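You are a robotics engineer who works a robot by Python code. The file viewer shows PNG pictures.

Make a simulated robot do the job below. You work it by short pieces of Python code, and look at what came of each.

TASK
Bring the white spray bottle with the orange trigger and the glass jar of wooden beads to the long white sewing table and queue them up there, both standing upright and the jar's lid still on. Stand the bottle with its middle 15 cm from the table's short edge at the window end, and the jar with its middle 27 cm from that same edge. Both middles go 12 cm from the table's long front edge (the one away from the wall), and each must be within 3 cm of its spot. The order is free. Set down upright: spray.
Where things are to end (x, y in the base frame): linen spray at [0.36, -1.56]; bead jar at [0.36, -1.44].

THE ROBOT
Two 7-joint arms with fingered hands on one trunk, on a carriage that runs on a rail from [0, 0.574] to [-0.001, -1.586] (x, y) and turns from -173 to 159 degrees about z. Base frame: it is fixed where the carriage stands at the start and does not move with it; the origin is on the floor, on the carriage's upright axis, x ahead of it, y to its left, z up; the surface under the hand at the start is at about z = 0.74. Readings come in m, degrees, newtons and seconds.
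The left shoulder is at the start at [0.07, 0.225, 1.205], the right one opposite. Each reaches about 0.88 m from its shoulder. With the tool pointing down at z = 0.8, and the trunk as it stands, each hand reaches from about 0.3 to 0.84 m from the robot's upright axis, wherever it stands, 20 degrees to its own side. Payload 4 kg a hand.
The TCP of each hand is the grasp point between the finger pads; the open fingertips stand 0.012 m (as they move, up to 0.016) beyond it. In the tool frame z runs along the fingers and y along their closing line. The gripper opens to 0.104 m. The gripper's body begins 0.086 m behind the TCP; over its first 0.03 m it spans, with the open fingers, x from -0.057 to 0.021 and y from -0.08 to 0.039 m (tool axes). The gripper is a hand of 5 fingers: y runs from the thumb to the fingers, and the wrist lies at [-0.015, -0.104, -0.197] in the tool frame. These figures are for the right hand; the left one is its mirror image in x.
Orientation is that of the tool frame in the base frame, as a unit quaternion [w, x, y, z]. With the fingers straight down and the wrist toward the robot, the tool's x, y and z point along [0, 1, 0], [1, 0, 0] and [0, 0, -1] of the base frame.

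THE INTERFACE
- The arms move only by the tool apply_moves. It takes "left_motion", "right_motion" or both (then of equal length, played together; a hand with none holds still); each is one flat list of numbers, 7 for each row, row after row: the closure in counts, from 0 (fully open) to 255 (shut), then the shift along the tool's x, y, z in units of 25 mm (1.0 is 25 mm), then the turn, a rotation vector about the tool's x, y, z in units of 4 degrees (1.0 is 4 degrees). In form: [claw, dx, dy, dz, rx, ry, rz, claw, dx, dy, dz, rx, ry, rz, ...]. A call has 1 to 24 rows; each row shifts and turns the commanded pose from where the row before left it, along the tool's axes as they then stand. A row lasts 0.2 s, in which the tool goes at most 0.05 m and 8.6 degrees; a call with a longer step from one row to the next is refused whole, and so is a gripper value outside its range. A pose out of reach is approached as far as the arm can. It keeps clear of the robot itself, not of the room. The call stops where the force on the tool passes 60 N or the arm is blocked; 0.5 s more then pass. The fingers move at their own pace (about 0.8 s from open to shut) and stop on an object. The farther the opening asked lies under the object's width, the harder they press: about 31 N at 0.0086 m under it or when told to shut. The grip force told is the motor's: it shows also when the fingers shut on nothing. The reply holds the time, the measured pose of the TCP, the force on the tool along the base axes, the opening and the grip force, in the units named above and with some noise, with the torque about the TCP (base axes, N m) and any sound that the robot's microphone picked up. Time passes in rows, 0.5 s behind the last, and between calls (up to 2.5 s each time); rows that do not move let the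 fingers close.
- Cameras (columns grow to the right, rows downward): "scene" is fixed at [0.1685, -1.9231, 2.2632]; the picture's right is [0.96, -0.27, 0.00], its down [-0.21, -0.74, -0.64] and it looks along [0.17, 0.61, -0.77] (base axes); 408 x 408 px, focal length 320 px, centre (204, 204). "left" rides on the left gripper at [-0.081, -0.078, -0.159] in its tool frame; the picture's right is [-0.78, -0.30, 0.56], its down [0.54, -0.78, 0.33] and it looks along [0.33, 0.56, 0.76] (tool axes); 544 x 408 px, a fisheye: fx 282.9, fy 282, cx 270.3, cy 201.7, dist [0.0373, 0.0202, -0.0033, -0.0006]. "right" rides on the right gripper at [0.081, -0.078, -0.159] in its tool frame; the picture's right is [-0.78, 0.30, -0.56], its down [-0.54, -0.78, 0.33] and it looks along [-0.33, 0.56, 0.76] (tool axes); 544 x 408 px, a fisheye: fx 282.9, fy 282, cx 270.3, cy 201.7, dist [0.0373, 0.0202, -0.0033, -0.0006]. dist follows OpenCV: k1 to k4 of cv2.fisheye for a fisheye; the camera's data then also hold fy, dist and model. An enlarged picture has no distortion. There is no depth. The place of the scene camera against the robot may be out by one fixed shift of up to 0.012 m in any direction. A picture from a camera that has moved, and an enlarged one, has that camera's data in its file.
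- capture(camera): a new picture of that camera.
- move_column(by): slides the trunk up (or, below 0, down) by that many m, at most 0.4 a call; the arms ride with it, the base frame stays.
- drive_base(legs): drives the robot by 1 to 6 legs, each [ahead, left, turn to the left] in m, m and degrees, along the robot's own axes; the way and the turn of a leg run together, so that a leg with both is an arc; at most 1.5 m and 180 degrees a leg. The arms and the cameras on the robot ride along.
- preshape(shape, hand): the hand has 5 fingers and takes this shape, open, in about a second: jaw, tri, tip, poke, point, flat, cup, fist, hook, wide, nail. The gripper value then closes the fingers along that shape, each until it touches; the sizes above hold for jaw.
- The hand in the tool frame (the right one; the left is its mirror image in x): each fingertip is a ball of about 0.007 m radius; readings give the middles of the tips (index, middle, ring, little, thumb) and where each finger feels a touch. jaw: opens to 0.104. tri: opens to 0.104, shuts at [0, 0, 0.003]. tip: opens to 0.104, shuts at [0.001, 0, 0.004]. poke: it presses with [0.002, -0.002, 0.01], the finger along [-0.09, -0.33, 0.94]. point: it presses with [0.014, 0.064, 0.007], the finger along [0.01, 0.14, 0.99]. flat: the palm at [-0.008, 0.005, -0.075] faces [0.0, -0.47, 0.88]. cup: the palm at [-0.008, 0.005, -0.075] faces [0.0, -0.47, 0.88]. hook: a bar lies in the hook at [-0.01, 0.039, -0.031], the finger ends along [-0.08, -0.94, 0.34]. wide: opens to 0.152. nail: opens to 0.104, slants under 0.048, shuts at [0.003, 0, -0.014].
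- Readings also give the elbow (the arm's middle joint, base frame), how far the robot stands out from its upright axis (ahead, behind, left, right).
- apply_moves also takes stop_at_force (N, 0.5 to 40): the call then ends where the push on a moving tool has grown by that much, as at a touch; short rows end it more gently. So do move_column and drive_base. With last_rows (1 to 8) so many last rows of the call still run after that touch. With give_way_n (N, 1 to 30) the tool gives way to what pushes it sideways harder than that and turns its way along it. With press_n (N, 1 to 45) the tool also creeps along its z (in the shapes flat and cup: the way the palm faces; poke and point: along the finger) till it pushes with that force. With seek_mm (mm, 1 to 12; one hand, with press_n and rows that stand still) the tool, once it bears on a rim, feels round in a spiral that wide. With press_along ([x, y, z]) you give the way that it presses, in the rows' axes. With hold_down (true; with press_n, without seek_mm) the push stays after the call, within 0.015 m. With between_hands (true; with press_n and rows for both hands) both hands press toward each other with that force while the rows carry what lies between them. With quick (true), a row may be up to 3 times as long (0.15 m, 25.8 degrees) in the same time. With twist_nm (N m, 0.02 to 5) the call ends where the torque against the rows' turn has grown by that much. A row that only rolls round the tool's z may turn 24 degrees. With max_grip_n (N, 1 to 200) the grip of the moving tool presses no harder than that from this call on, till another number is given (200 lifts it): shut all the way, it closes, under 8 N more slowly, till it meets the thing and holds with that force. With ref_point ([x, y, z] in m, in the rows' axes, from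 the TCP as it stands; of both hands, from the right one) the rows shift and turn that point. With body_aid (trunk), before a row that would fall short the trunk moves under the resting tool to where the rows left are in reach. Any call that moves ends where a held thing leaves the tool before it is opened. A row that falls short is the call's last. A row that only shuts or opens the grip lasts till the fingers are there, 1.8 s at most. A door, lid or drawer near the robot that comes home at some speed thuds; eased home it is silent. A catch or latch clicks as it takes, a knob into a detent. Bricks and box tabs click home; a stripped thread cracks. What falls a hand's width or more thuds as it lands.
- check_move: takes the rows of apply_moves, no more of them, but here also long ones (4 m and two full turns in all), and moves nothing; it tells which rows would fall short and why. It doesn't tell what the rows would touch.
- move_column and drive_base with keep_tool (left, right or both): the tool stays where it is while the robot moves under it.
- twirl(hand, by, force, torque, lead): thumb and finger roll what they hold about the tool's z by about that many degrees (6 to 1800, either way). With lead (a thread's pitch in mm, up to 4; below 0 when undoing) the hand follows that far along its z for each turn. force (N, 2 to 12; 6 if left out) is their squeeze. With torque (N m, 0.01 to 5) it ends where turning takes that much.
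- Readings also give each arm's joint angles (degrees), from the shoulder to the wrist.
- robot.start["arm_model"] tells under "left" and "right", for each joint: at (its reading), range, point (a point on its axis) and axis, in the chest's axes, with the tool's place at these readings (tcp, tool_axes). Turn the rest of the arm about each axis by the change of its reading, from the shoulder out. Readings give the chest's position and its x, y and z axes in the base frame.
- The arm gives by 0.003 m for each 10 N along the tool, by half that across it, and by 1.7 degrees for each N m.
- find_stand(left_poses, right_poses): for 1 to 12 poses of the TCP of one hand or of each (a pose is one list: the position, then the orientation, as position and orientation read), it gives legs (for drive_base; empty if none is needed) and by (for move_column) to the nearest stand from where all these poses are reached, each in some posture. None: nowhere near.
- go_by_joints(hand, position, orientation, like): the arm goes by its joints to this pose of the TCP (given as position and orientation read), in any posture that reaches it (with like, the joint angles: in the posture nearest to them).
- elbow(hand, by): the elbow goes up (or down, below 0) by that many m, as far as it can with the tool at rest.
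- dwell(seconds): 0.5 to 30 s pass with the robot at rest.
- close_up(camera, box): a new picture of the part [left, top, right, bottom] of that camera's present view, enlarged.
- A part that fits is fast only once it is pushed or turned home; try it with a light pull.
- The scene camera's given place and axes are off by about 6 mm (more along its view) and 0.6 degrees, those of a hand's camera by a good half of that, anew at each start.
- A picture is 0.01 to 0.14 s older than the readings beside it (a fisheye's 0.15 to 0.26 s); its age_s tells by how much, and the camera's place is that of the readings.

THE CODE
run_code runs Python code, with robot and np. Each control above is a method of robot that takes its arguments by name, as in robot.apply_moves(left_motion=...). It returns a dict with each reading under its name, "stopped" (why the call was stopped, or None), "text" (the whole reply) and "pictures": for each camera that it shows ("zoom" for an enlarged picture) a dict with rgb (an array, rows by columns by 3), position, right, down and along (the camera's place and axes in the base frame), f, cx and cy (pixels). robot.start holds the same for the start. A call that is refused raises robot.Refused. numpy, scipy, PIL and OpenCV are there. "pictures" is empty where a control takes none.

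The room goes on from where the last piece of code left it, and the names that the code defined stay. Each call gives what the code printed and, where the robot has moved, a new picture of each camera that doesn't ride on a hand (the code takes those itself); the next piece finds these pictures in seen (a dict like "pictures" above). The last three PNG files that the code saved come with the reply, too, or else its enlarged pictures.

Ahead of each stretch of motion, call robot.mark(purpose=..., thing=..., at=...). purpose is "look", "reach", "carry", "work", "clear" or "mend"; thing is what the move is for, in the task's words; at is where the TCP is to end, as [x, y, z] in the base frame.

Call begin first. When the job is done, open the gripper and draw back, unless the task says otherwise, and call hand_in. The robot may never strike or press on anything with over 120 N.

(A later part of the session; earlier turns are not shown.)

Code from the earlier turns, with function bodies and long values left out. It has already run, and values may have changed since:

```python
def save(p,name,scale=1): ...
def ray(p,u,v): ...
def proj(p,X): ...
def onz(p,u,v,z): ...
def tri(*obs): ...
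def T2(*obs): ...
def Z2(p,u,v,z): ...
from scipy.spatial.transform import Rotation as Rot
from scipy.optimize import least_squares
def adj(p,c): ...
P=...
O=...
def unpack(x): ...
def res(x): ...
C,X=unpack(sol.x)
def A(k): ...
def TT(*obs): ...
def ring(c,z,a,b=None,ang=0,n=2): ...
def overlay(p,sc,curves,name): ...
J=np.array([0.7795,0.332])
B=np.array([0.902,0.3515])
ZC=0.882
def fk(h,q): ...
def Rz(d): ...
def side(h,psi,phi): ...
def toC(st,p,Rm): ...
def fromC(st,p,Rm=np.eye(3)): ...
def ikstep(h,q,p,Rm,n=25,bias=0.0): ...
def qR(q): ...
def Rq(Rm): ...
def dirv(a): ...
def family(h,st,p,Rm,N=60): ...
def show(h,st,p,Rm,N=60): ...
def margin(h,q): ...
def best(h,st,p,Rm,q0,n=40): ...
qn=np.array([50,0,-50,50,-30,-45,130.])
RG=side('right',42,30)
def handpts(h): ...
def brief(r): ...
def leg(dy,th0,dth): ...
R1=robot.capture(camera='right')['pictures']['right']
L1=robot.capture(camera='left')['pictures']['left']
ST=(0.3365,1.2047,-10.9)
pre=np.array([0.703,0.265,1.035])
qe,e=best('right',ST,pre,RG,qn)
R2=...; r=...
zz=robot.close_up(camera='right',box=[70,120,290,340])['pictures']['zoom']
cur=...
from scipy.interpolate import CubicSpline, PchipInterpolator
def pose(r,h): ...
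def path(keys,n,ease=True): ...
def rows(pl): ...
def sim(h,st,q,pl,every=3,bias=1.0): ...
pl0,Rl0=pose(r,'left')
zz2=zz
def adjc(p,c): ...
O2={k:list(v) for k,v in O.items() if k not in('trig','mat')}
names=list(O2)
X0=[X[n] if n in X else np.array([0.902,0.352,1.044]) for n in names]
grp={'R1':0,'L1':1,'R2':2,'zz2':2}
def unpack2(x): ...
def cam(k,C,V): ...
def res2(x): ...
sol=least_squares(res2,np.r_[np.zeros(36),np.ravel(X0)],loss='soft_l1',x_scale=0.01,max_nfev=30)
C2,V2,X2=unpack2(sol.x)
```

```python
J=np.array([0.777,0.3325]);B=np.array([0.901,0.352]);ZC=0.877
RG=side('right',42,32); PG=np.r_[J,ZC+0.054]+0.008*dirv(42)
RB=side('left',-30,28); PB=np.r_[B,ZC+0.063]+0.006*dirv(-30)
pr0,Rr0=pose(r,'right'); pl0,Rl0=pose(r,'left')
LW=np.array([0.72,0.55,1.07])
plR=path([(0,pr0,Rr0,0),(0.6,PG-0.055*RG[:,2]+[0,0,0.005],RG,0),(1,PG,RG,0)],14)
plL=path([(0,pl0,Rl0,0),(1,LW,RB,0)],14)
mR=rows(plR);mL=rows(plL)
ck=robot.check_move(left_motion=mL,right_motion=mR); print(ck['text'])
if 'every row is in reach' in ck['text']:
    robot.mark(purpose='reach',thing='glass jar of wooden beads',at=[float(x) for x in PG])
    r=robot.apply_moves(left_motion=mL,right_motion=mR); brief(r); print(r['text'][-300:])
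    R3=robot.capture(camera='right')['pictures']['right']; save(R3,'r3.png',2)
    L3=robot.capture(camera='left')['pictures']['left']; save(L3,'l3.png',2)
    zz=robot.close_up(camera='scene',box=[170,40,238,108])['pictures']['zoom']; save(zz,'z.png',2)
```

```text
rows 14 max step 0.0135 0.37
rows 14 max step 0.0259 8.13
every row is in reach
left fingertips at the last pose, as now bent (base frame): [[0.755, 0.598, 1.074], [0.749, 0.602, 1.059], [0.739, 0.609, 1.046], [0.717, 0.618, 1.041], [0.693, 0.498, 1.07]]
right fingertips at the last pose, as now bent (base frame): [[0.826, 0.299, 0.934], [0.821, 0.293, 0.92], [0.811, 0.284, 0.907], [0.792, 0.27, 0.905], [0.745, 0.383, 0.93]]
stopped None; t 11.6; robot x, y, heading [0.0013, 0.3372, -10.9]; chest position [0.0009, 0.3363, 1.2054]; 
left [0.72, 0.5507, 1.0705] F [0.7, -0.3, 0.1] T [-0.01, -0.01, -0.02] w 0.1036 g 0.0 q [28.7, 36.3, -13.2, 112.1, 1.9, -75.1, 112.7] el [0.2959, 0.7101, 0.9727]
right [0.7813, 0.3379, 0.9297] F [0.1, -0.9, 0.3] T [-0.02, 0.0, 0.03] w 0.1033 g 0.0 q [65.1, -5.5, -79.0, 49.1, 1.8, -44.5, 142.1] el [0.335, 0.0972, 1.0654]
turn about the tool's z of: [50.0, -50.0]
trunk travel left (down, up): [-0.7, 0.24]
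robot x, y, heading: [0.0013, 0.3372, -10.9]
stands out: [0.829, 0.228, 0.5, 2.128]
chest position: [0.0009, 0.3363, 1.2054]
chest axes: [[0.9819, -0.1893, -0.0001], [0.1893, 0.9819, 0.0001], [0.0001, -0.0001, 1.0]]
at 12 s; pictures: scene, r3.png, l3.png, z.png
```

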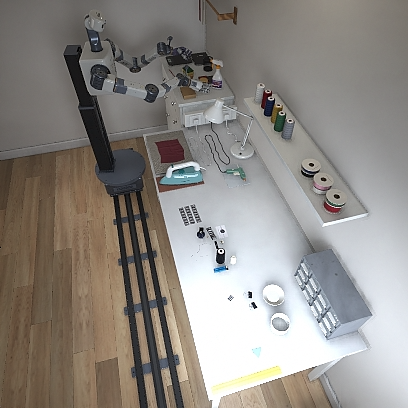

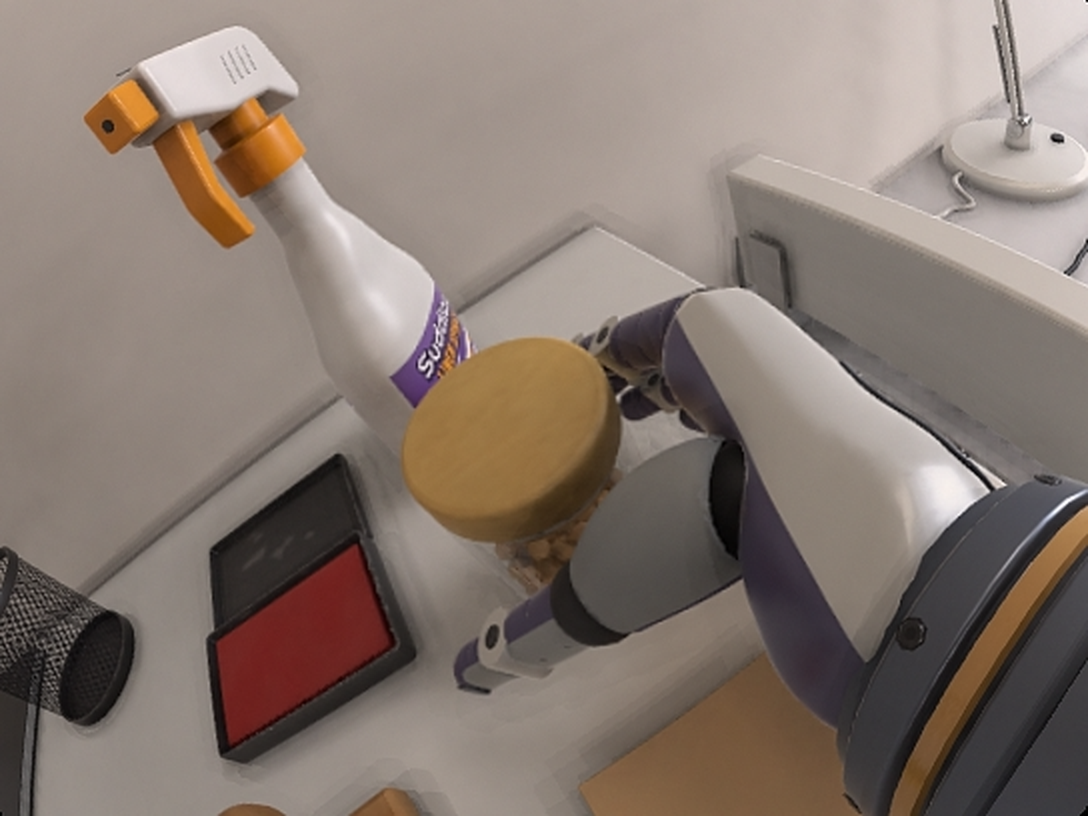

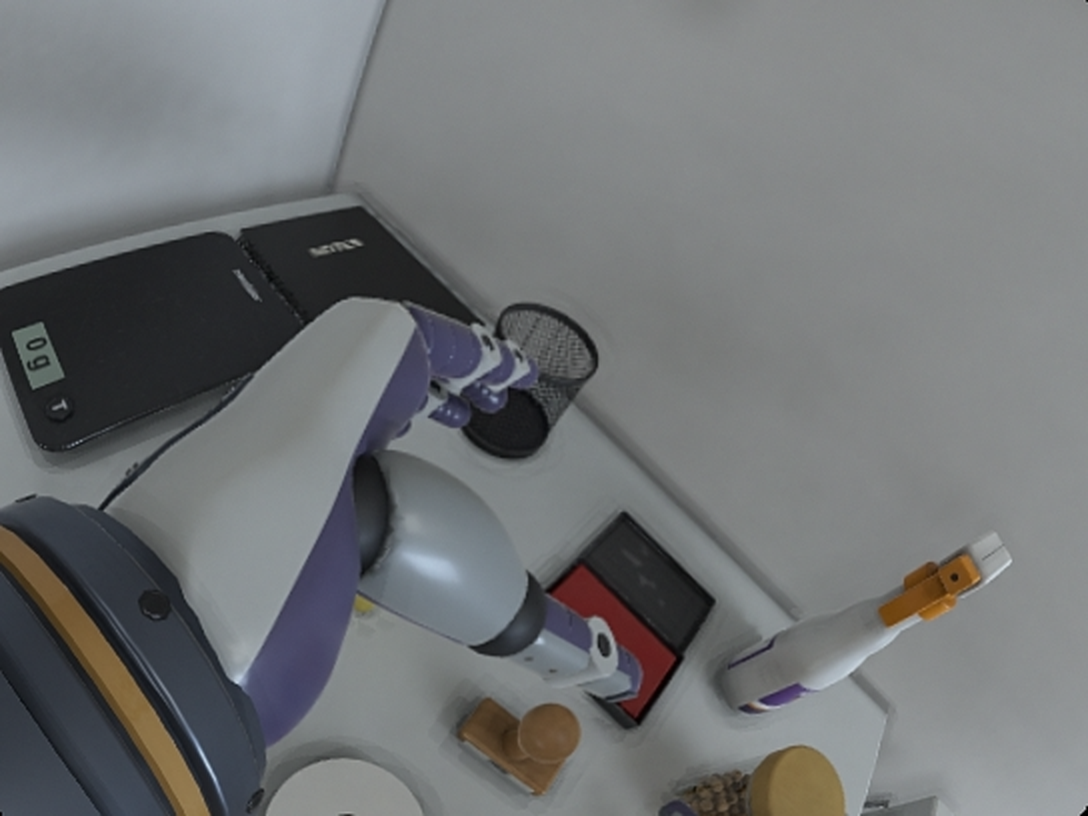

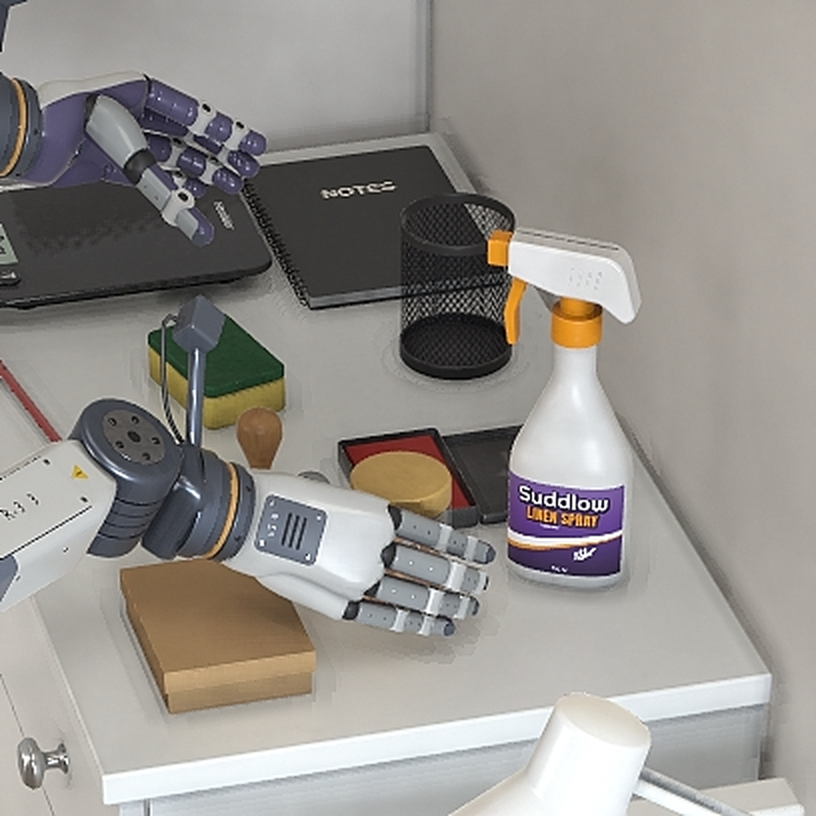

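```python
c3=onz(adjc(R3,C2['R']),504/2,426/2,0.972); print('lid',c3)
print('nozzle',tri((adjc(R3,C2['R']),108/2,126/2),(adjc(L3,C2['L']),954/2,577/2)))
if np.linalg.norm(c3[:2]-J)<0.006:
    r=robot.apply_moves(right_motion=[60,0,0,0,0,0,0, 110,0,0,0,0,0,0, 255,0,0,0,0,0,0],max_grip_n=20); print(r['text'])
    R4=robot.capture(camera='right')['pictures']['right']; save(R4,'r4.png',2)
    print('lid',onz(adjc(R4,C2['R']),504/2,426/2,0.972))
```

```text
lid [0.7786 0.3346 0.972 ]
nozzle (array([0.8543, 0.3801, 1.0964]), [0.0036, 0.0036])
t: 14.1
left_position: [0.7197, 0.5508, 1.0705]
left_orientation: [0.498, 0.221, 0.828, -0.135]
left_ft_force: [-0.3, -0.1, -0.6]
left_mean force: [-0.13, -0.09, 0.14]
left_ft_torque: [0.03, 0.03, 0.0]
left_gripper_width: 0.1036
left_grip_force: 0.0
left_shape: jaw
left_fingertips: [[-0.0058, 0.058, 0.0022], [0.0115, 0.0596, 0.0037], [0.0275, 0.0603, -0.0002], [0.0436, 0.0563, -0.0195], [-0.0002, -0.0583, 0.0022]]
left_joint angles: [28.7, 36.4, -13.2, 112.1, 2.0, -75.1, 112.6]
left_elbow: [0.2959, 0.7101, 0.9727]
right_position: [0.7812, 0.3382, 0.9297]
right_orientation: [-0.171, 0.816, 0.317, 0.453]
right_ft_force: [0.2, -0.7, 0.3]
right_mean force: [0.17, -0.03, 0.14]
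right_ft_torque: [-0.02, -0.02, 0.04]
right_gripper_width: 0.0561
right_grip_force: 20.2
right_shape: jaw
right_fingertips: [[0.0066, 0.0353, 0.0045], [-0.0108, 0.0368, 0.0036], [-0.028, 0.0366, 0.0], [-0.0431, 0.0315, -0.0129], [0.0002, -0.0358, 0.0031]]
right_touch: [[0.0053, 0.0308, 0.0022], [-0.0099, 0.0328, 0.004], [-0.0279, 0.0311, -0.0007], -, [-0.0001, -0.0321, 0.0025]]
right_joint angles: [65.1, -5.5, -79.0, 49.1, 1.8, -44.5, 142.1]
right_elbow: [0.3373, 0.0992, 1.0701]
right joints allow a turn about the tool's z of: [50.0, -50.0]
trunk travel left (down, up): [-0.7, 0.24]
robot x, y, heading: [0.0013, 0.3372, -10.9]
stands out: [0.812, 0.228, 0.5, 2.128]
chest position: [0.001, 0.3364, 1.2054]
chest axes: [[0.9819, -0.1893, -0.0001], [0.1893, 0.9819, 0.0], [0.0001, 0.0, 1.0]]
lid [0.7785 0.3349 0.972 ]
at 14 s; pictures: scene, r4.png
```

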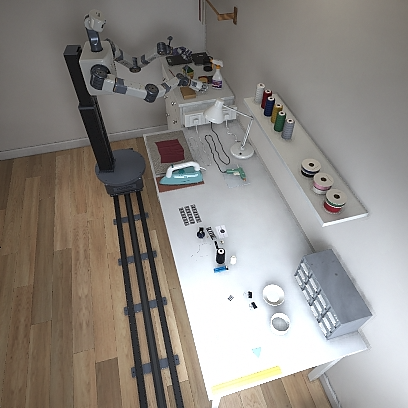

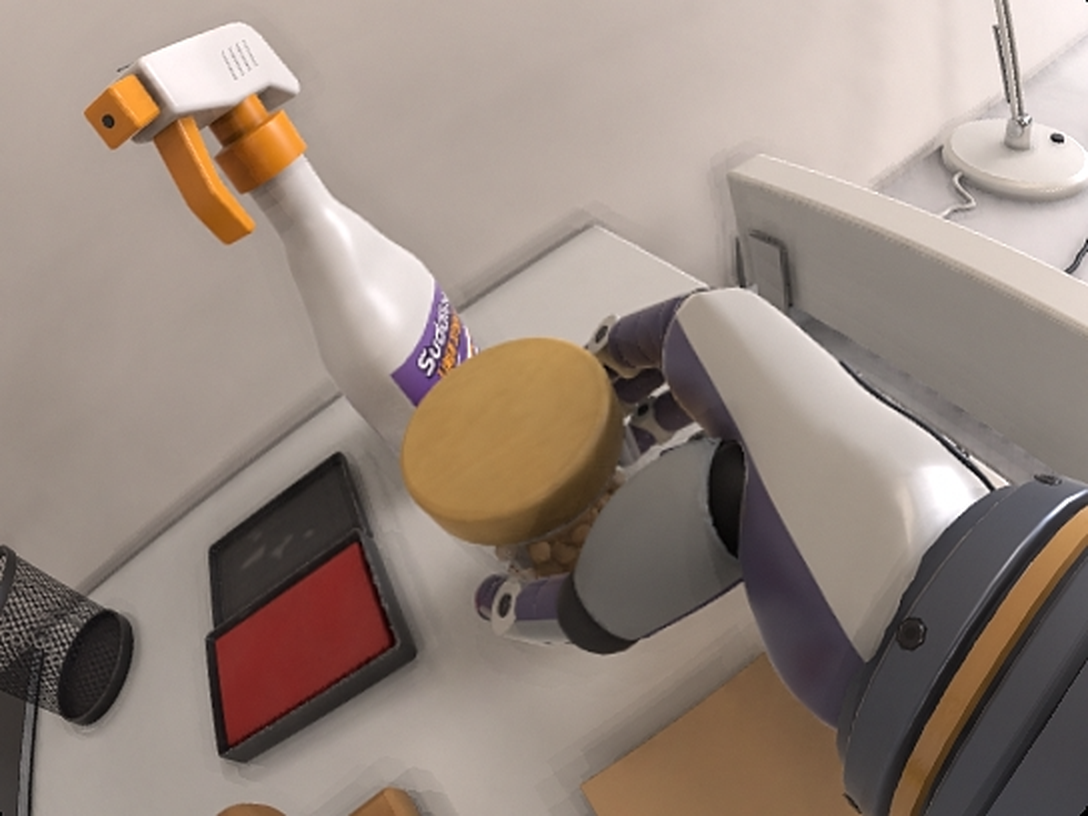

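```python
PGr,RGr=pose(r,'right'); pl0,Rl0=pose(r,'left')
JarInTool=RGr.T@(np.array([0.7785,0.3345,ZC])-PGr); UpR=RGr.T@np.array([0,0,1.]); print(JarInTool,UpR)
RC=fromC(ST,[0.52,-0.17,0])[0]; RC[2]=1.06
plR=path([(0,PGr,RGr,255),(0.2,PGr+[-0.004,-0.004,0.06],RGr,255),(0.55,np.array([0.66,0.22,1.045]),Rz(-7)@RGr,255),(1,RC,Rz(-18)@RGr,255)],16)
PBpre=PB-0.11*RB[:,2]+[0,0,0.005]
plL=path([(0,pl0,Rl0,0),(0.35,pl0,Rl0,0),(0.75,np.array([0.765,0.45,1.04]),RB,0),(1,PBpre,RB,0)],16)
mR=rows(plR);mL=rows(plL)
ck=robot.check_move(left_motion=mL,right_motion=mR); print(ck['text'])
sim('right',ST,r['right_joint angles'],plR,4); sim('left',ST,r['left_joint angles'],plL,4)
def cloud(h,p,Rm):
    s=1 if h=='right' else -1
    a=np.r_[handpts(h),[[-0.015*s,-0.104,-0.197],[-0.015*s,-0.07,-0.15],[0,0,0]]]
    return p+a@Rm.T
dm=[np.linalg.norm(cloud('right',a[0],a[1])[:,None]-cloud('left',b[0],b[1])[None],axis=2).min() for a,b in zip(plR,plL)]
print(np.round(dm,2))
if 'every row is in reach' in ck['text'] and min(dm)>0.1:
    robot.mark(purpose='carry',thing='glass jar of wooden beads',at=[float(x) for x in RC])
    r=robot.apply_moves(left_motion=mL,right_motion=mR,max_grip_n=20); brief(r); print(r.get('right_touch'))
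    R5=robot.capture(camera='right')['pictures']['right']; save(R5,'r5.png',2)
    L5=robot.capture(camera='left')['pictures']['left']
    cur=[ring(B,ZC+0.003,0.041,0.027,150,2.5),ring(B,0.9505,0.041,0.027,150,2.5),ring(B,1.040,0.0165),ring(B,1.059,0.0165)]
    overlay(adjc(L5,C2['L']),2,cur,'l5.png')
    zz=robot.close_up(camera='scene',box=[130,30,250,150])['pictures']['zoom']; save(zz,'z.png',2)
```

```text
[-0.047   0.0005  0.0242] [ 0.847   0.0081 -0.5315]
rows 16 max step 0.0475 2.06
rows 16 max step 0.029 0.06
every row is in reach
left fingertips at the last pose, as now bent (base frame): [[0.857, 0.444, 1.0], [0.851, 0.449, 0.985], [0.842, 0.455, 0.972], [0.819, 0.465, 0.967], [0.795, 0.345, 0.995]]
right fingertips at the last pose, as now bent (base frame): [[0.5, 0.043, 1.065], [0.493, 0.037, 1.051], [0.481, 0.032, 1.038], [0.462, 0.029, 1.033], [0.468, 0.106, 1.06]]
4 [0.777 0.334 0.99 ] [ 62.  -4. -64.  58.   1. -52. 127.] 0.0 el [0.33 0.09 1.06] wr [0.58 0.29 1.08]
8 [0.68  0.238 1.041] [ 51.  11. -52.  96.  -1. -75. 120.] 0.0 el [0.28 0.   1.  ] wr [0.48 0.22 1.13]
12 [0.565 0.139 1.056] [ 36.  23. -40. 125.  -4. -89. 115.] 0.0 el [ 0.2  -0.05  0.96] wr [0.36 0.14 1.15]
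16 [0.478 0.071 1.06 ] [ 21.  29. -26. 142.  -4. -94. 109.] 0.0 el [ 0.12 -0.07  0.93] wr [0.28 0.1  1.15]
4 [0.72  0.551 1.07 ] [ 28.  31.  -8. 112.  -0. -75. 106.] 0.0 el [0.29 0.68 0.95] wr [0.51 0.55 1.15]
8 [0.729 0.527 1.065] [ 29.  23.  -7. 110.  -5. -75. 102.] 0.0 el [0.3  0.64 0.94] wr [0.52 0.53 1.14]
12 [0.773 0.44  1.034] [ 34.  11. -13.  96. -18. -69. 105.] 0.0 el [0.32 0.56 0.94] wr [0.56 0.44 1.11]
16 [0.822 0.398 0.997] [ 40.   5. -15.  78. -26. -59. 111.] 0.0 el [0.34 0.52 0.96] wr [0.61 0.4  1.08]
[0.16 0.16 0.15 0.15 0.14 0.14 0.15 0.17 0.18 0.2  0.22 0.23 0.25 0.26
 0.28 0.29 0.31]
stopped None; t 17.8; robot x, y, heading [0.0013, 0.3372, -10.9]; chest position [-0.0003, 0.3363, 1.2043]; 
left [0.8244, 0.3957, 0.9959] F [-0.5, -0.1, -0.5] T [0.01, 0.02, 0.02] w 0.1036 g 0.1 q [43.7, 14.1, -28.9, 77.5, -18.3, -62.7, 122.4] el [0.3652, 0.5722, 0.9749]
right [0.4803, 0.0741, 1.0613] F [0.4, -0.5, -2.9] T [0.02, -0.01, -0.01] w 0.054 g 20.3 q [63.1, 55.4, -73.4, 141.4, 11.0, -93.0, 151.9] el [0.1582, -0.1966, 1.1159]
[[0.0045, 0.0313, 0.002], [-0.0108, 0.0333, 0.0041], [-0.0268, 0.0316, 0.0006], None, [-0.0002, -0.0313, 0.0027]]
at 19 s; pictures: scene, r5.png, l5.png, z.png
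```

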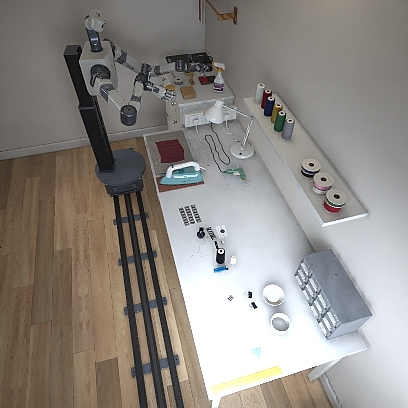

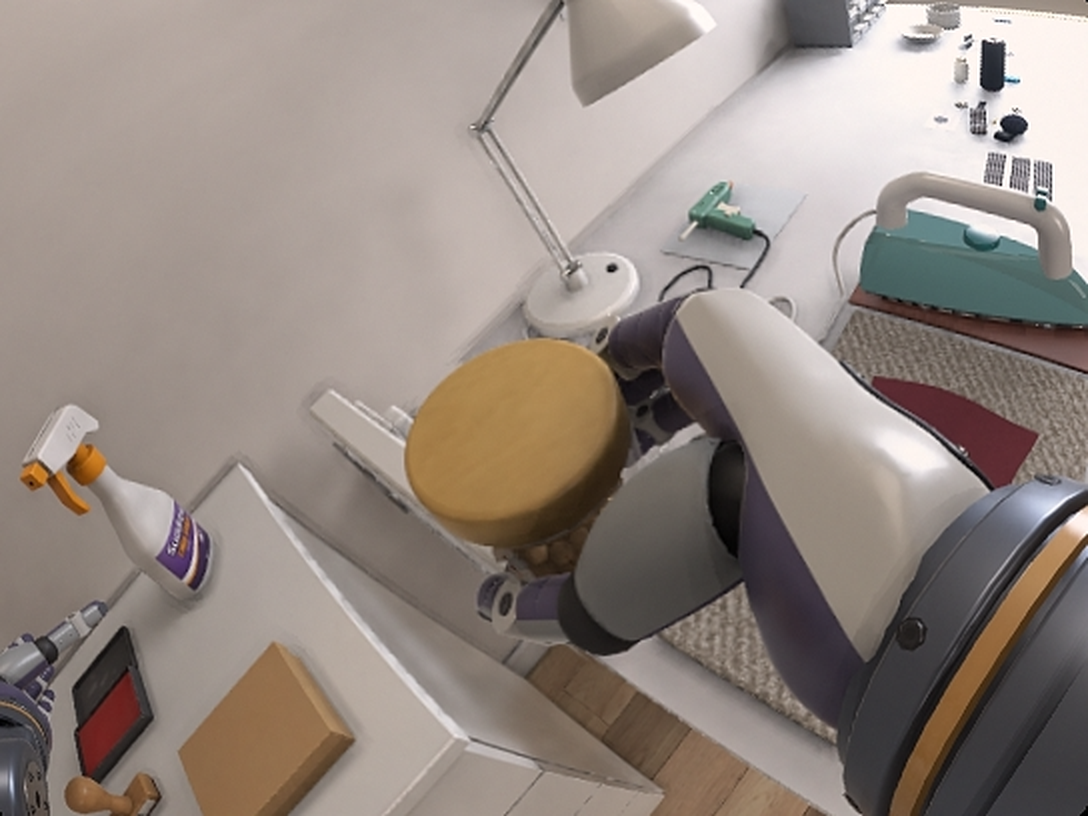

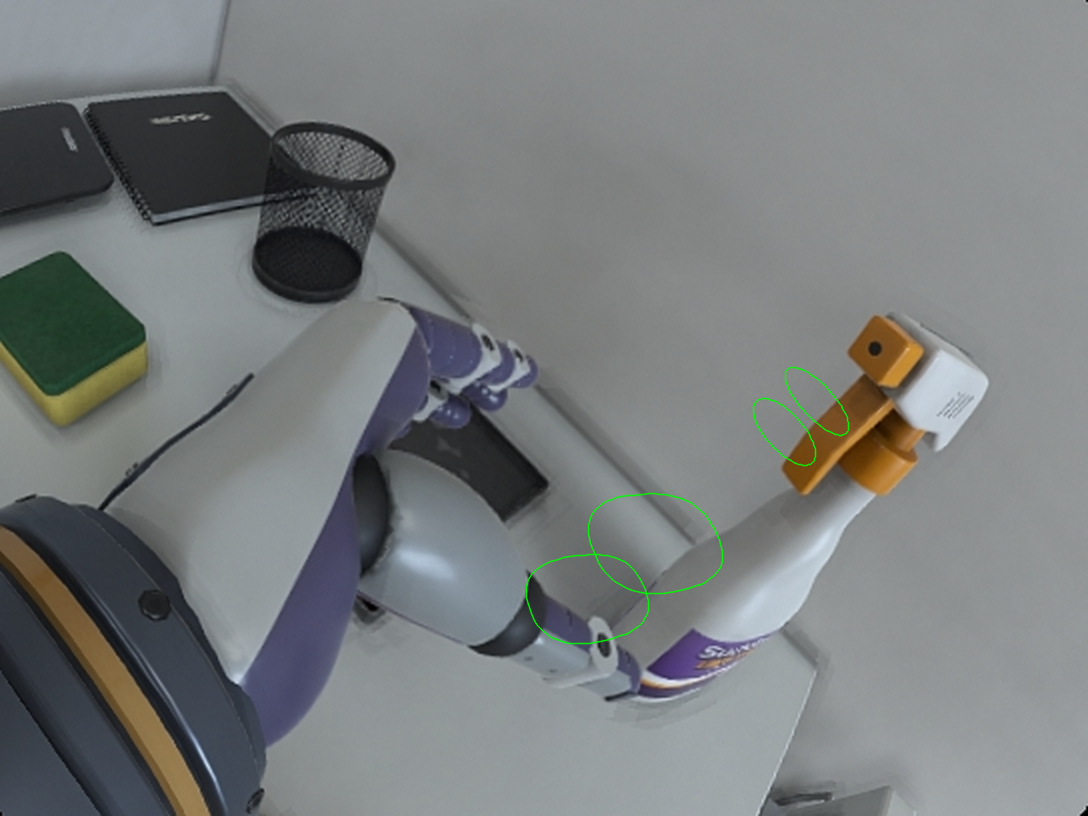

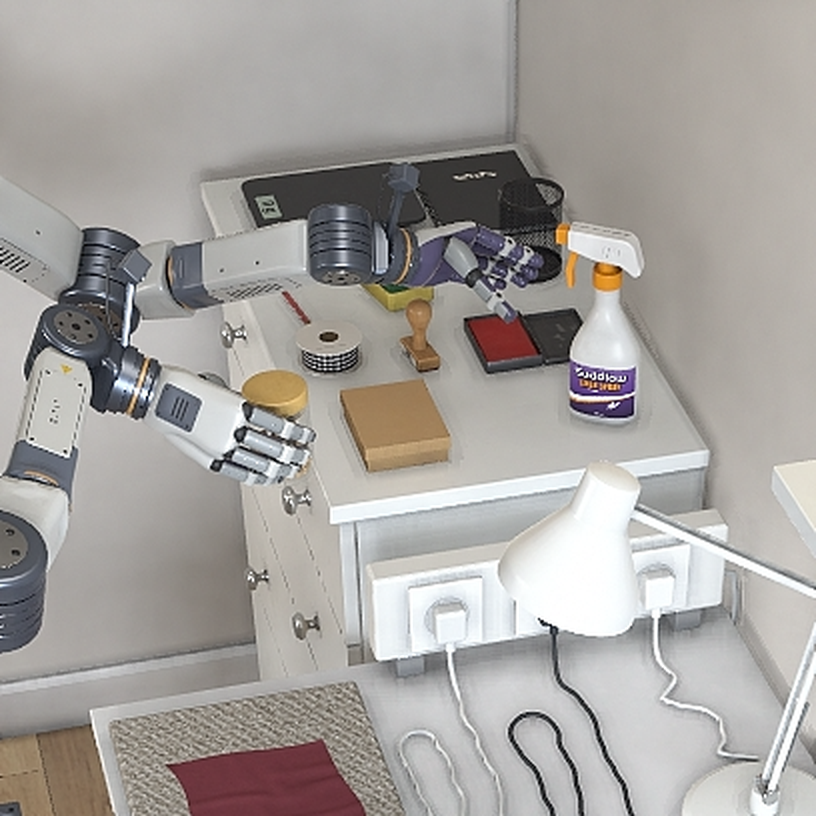

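```python
print(r['text'])
zl6=robot.close_up(camera='left',box=[280,140,510,370])['pictures']['zoom']; save(zl6,'zl6.png',2)
zr6=robot.close_up(camera='right',box=[0,185,135,320])['pictures']['zoom']; save(zr6,'zr6.png',2)
zs6=robot.close_up(camera='scene',box=[190,54,235,99])['pictures']['zoom']; save(zs6,'zs6.png',2)
```

```text
t: 17.8
left_position: [0.8244, 0.3957, 0.9959]
left_orientation: [0.498, 0.223, 0.828, -0.132]
left_ft_force: [-0.5, -0.1, -0.5]
left_ft_torque: [0.01, 0.02, 0.02]
left_gripper_width: 0.1036
left_grip_force: 0.1
left_shape: jaw
left_fingertips: [[-0.0058, 0.058, 0.0022], [0.0115, 0.0596, 0.0037], [0.0275, 0.0603, -0.0002], [0.0436, 0.0563, -0.0195], [-0.0002, -0.0583, 0.0022]]
left_joint angles: [43.7, 14.1, -28.9, 77.5, -18.3, -62.7, 122.4]
left_elbow: [0.3652, 0.5722, 0.9749]
right_position: [0.4803, 0.0741, 1.0613]
right_orientation: [-0.101, 0.856, 0.182, 0.473]
right_ft_force: [0.4, -0.5, -2.9]
right_ft_torque: [0.02, -0.01, -0.01]
right_gripper_width: 0.054
right_grip_force: 20.3
right_shape: jaw
right_fingertips: [[0.0066, 0.0353, 0.0045], [-0.0108, 0.0368, 0.0036], [-0.0282, 0.0361, -0.0005], [-0.0431, 0.0315, -0.0129], [0.0002, -0.0358, 0.0031]]
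right_touch: [[0.0045, 0.0313, 0.002], [-0.0108, 0.0333, 0.0041], [-0.0268, 0.0316, 0.0006], -, [-0.0002, -0.0313, 0.0027]]
right_joint angles: [63.1, 55.4, -73.4, 141.4, 11.0, -93.0, 151.9]
right_elbow: [0.1582, -0.1966, 1.1159]
left joints allow a turn about the tool's z of: [80.0, -160.0]
right joints allow a turn about the tool's z of: [50.0, -120.0]
trunk travel left (down, up): [-0.7, 0.24]
robot x, y, heading: [0.0013, 0.3372, -10.9]
stands out: [0.832, 0.228, 0.473, 2.128]
chest position: [-0.0003, 0.3363, 1.2043]
chest axes: [[0.9819, -0.1892, -0.0004], [0.1892, 0.9819, 0.0002], [0.0003, -0.0003, 1.0]]
at 21 s; pictures: zl6.png, zr6.png, zs6.png
```

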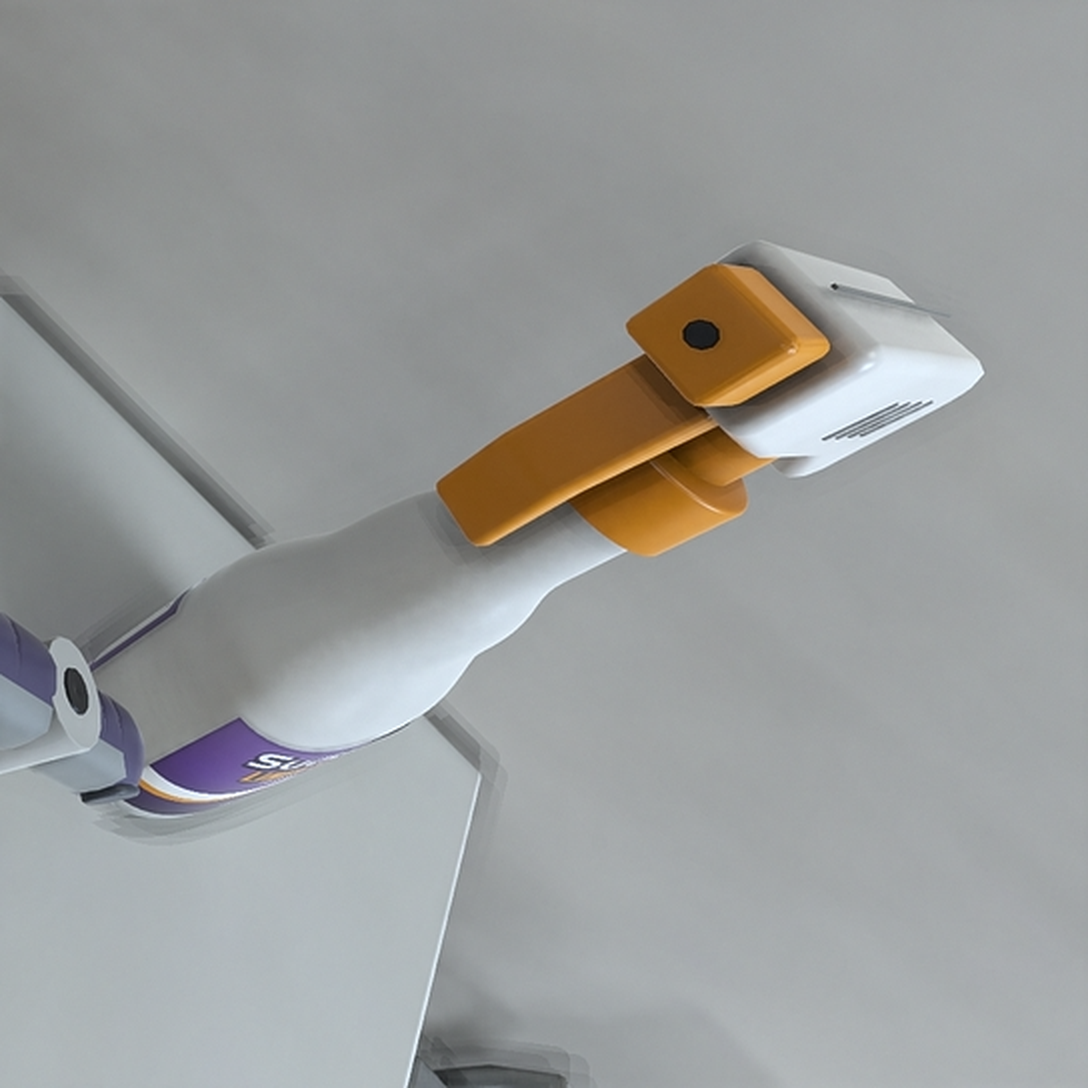

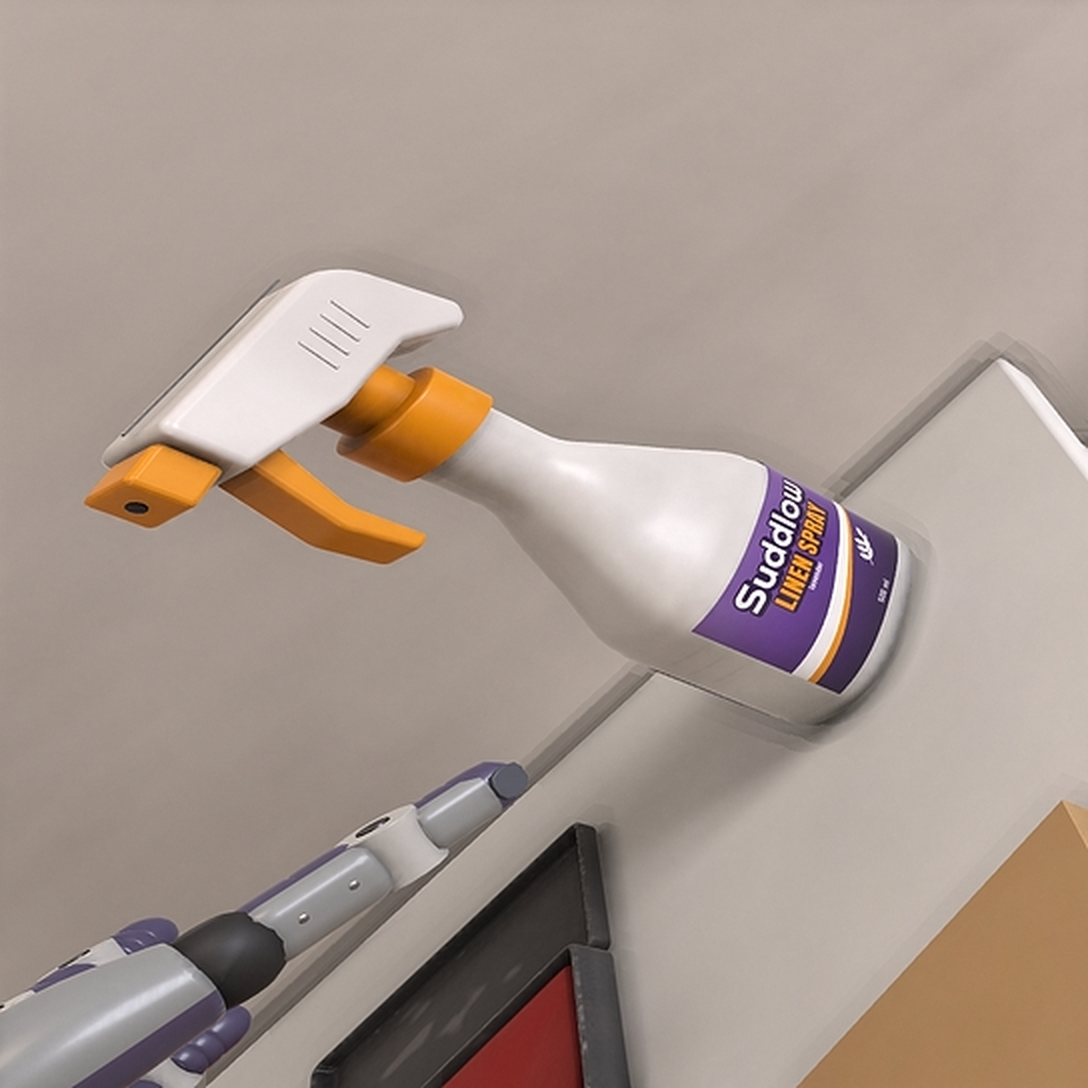

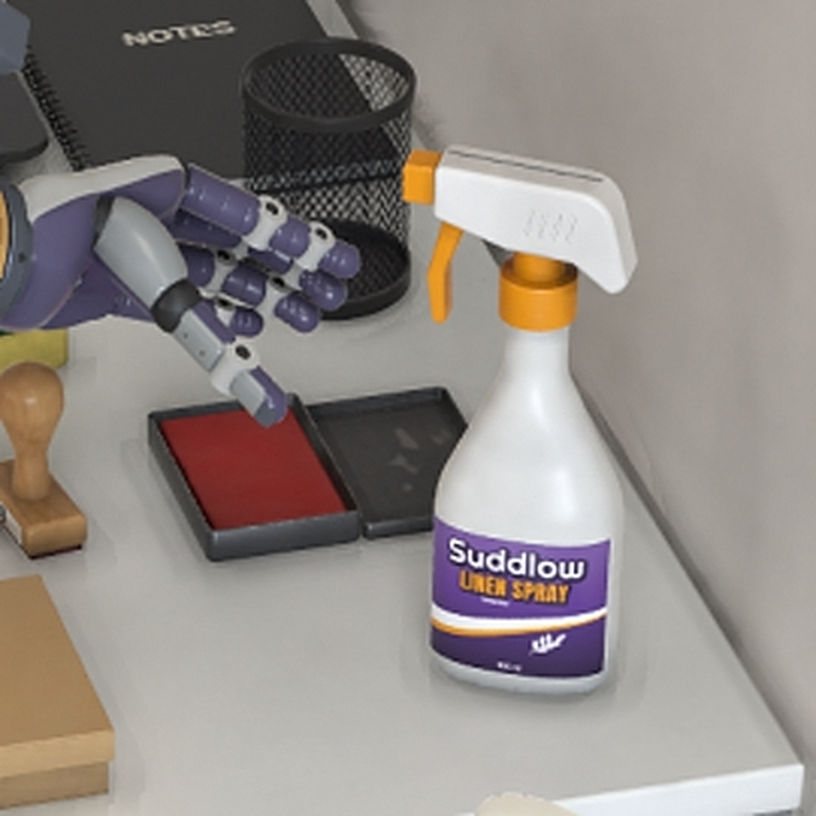

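```python
aL=adjc(zl6,C2['L']);aR=adjc(zr6,C2['R']);aS=adjc(zs6,C2['S'])
print('corner',tri((aL,481/2,773/2),(aR,1000/2,359/2),(aS,802/2,766/2)))
nz=tri((aL,701/2,333/2),(aR,137/2,507/2)); print('nozzle',nz)
lb=tri((aL,241/2,716/2),(aR,692/2,630/2)); print('label',lb)
co=tri((aR,450/2,444/2),(aS,538/2,310/2),(aL,628/2,490/2)); print('collar',co)
print('old',X2['noz'],X2['lab'],X2['collar'])
d=nz[0]-co[0]; print(np.degrees(np.arctan2(d[1],d[0])),np.hypot(d[0],d[1]))
B2=co[0][:2]
cur=[ring(B2,ZC+0.003,0.041,0.027,150,2.5),ring(B2,0.9505,0.041,0.027,150,2.5),ring(B2,1.040,0.0165),ring(B2,1.059,0.0165)]
overlay(aL,2,cur,'a.png');overlay(aR,2,cur,'b.png')
for psi,phi in [(-30,28),(-30,22),(-36,28)]:
    Rb=side('left',psi,phi); Pb=np.r_[B2,ZC+0.063]+0.004*dirv(psi)
    print(psi,phi,best('left',ST,Pb,Rb,qn), best('left',(ST[0],1.16,ST[2]),Pb,Rb,qn)[0].round(0))
    pl0,Rl0=pose(r,'left')
    plL=path([(0,pl0,Rl0,0),(0.45,Pb-0.085*Rb[:,2],Rb,0),(1,Pb,Rb,0)],10)
    print(robot.check_move(left_motion=rows(plL))['text'])
```

```text
corner (array([0.9922, 0.1937, 0.8785]), [0.0043, 0.0035, 0.0019])
nozzle (array([0.8468, 0.3306, 1.095 ]), [0.003, 0.003])
label (array([0.8588, 0.3089, 0.954 ]), [0.0031, 0.0031])
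collar (array([0.8964, 0.2984, 1.0441]), [0.0065, 0.0019, 0.0065])
old [0.8517 0.3809 1.092 ] [0.8621 0.3595 0.9508] [0.9016 0.3519 1.0394]
146.98043814213491 0.059206627659363936
-30 28 (array([ 65.7439,  -5.487 , -40.6632,  19.9964, -30.5809, -40.6902,
       148.3331]), np.float64(2.5007205351225496e-15)) [ 67.  -1. -48.  32. -18. -49. 142.]
rows 10 max step 0.0183 0.06
every row is in reach
left fingertips at the last pose, as now bent (base frame): [[0.932, 0.345, 0.944], [0.926, 0.349, 0.928], [0.917, 0.356, 0.915], [0.895, 0.365, 0.911], [0.87, 0.245, 0.939]]
-30 22 (array([ 61.5729,  -7.5336, -23.2336,  21.6464, -53.6953, -36.0312,
       154.967 ]), np.float64(3.991828769119167e-15)) [ 62.  -2. -36.  34. -34. -44. 147.]
rows 10 max step 0.0186 1.69
every row is in reach
left fingertips at the last pose, as now bent (base frame): [[0.932, 0.345, 0.944], [0.927, 0.349, 0.928], [0.919, 0.355, 0.914], [0.898, 0.364, 0.907], [0.87, 0.245, 0.939]]
-36 28 (array([ 63.3105,  -0.4829, -44.3564,  28.1139, -21.821 , -37.8333,
       141.402 ]), np.float64(3.177008286392844e-16)) [ 65.   3. -50.  37. -12. -45. 137.]
rows 10 max step 0.0181 1.68
every row is in reach
left fingertips at the last pose, as now bent (base frame): [[0.937, 0.341, 0.944], [0.931, 0.346, 0.928], [0.923, 0.353, 0.915], [0.902, 0.365, 0.911], [0.865, 0.248, 0.939]]
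at 21 s; pictures: scene, a.png, b.png
```

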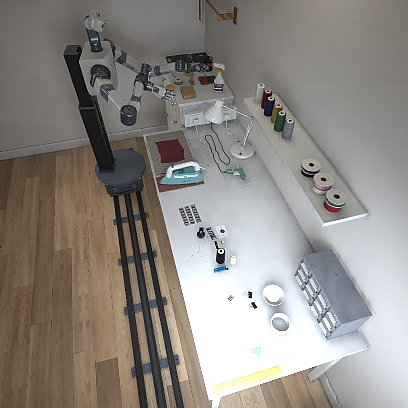

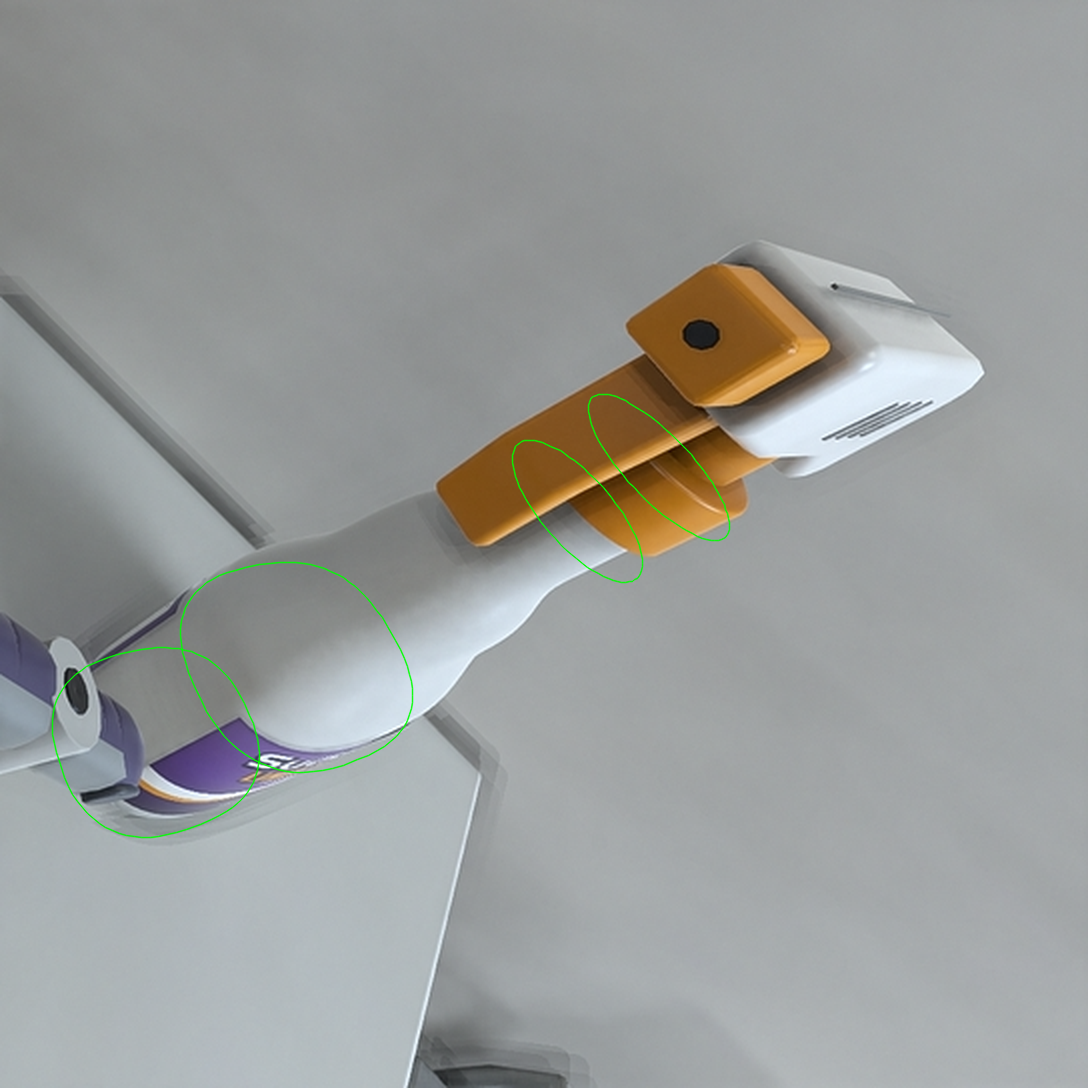

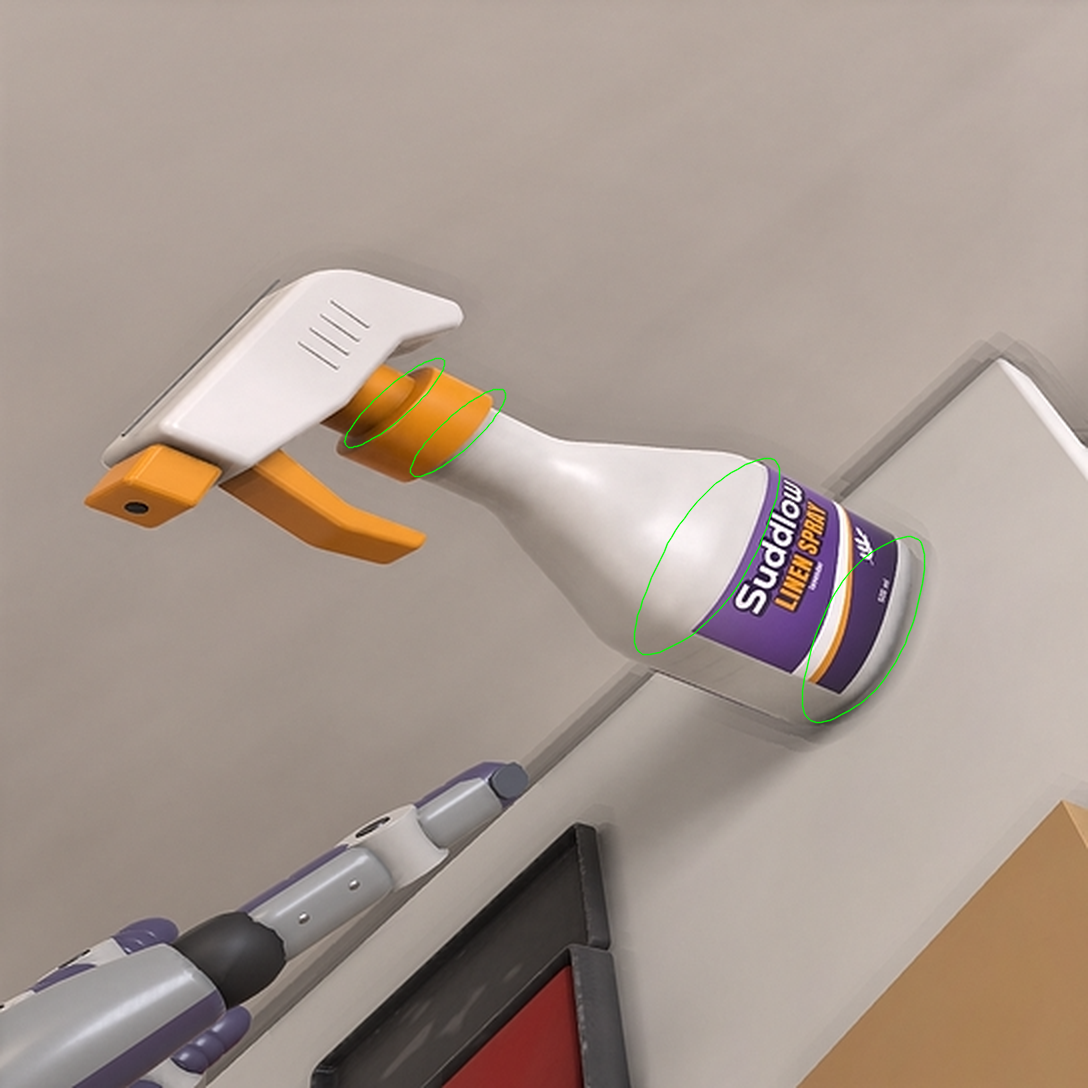

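```python
B=np.array([0.897,0.3015]); RB=side('left',-31,28); PB=np.r_[B,ZC+0.063]+0.005*dirv(-31)
pl0,Rl0=pose(r,'left')
plL=path([(0,pl0,Rl0,0),(0.42,PB-0.088*RB[:,2]+[0,0,0.003],RB,0),(1,PB,RB,0)],9)
mL=rows(plL)
for p,Rm,c in plL:
    th=p+Rm@np.array([0,-0.059,0.003]); d=th-np.r_[B,0]
    print(round(d@dirv(-30),3),round(d@dirv(60),3),round(th[2],3),end=' | ')
ck=robot.check_move(left_motion=mL); print(ck['text'])
if 'every row is in reach' in ck['text']:
    robot.mark(purpose='reach',thing='white spray bottle',at=[float(x) for x in PB])
    r=robot.apply_moves(left_motion=mL); brief(r)
    L7=robot.capture(camera='left')['pictures']['left']
    cur=[ring(B,ZC+0.003,0.041,0.027,150,2.5),ring(B,0.952,0.041,0.027,150,2.5),ring(B,1.042,0.0165),ring(B,1.061,0.0165)]
    overlay(adjc(L7,C2['L']),2,cur,'l7.png')
    zz=robot.close_up(camera='scene',box=[175,45,238,108])['pictures']['zoom']; save(zz,'z.png',2)
```

```text
rows 9 max step 0.0208 0.33
-0.107 -0.014 0.994 | -0.101 -0.024 0.993 | -0.093 -0.036 0.991 | -0.082 -0.048 0.988 | -0.07 -0.058 0.982 | -0.056 -0.065 0.975 | -0.039 -0.067 0.966 | -0.021 -0.066 0.956 | -0.005 -0.063 0.946 | 0.007 -0.059 0.939 | every row is in reach
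left fingertips at the last pose, as now bent (base frame): [[0.934, 0.347, 0.944], [0.928, 0.351, 0.929], [0.919, 0.358, 0.915], [0.897, 0.368, 0.911], [0.871, 0.248, 0.939]]
stopped None; t 23.8; robot x, y, heading [0.0013, 0.3372, -10.9]; chest position [-0.0004, 0.3367, 1.2048]; 
left [0.8987, 0.3028, 0.9396] F [-0.8, 0.7, 0.6] T [0.0, -0.01, 0.0] w 0.1036 g 0.0 q [62.9, -3.6, -36.6, 26.0, -31.0, -41.1, 143.7] el [0.4063, 0.4513, 1.0634]
right [0.4798, 0.0736, 1.0629] F [0.2, 0.9, -3.0] T [-0.01, 0.04, 0.0] w 0.054 g 20.2 q [63.1, 55.3, -73.5, 141.4, 10.9, -93.1, 151.9] el [0.1582, -0.1966, 1.1159]
at 24 s; pictures: scene, l7.png, z.png
```

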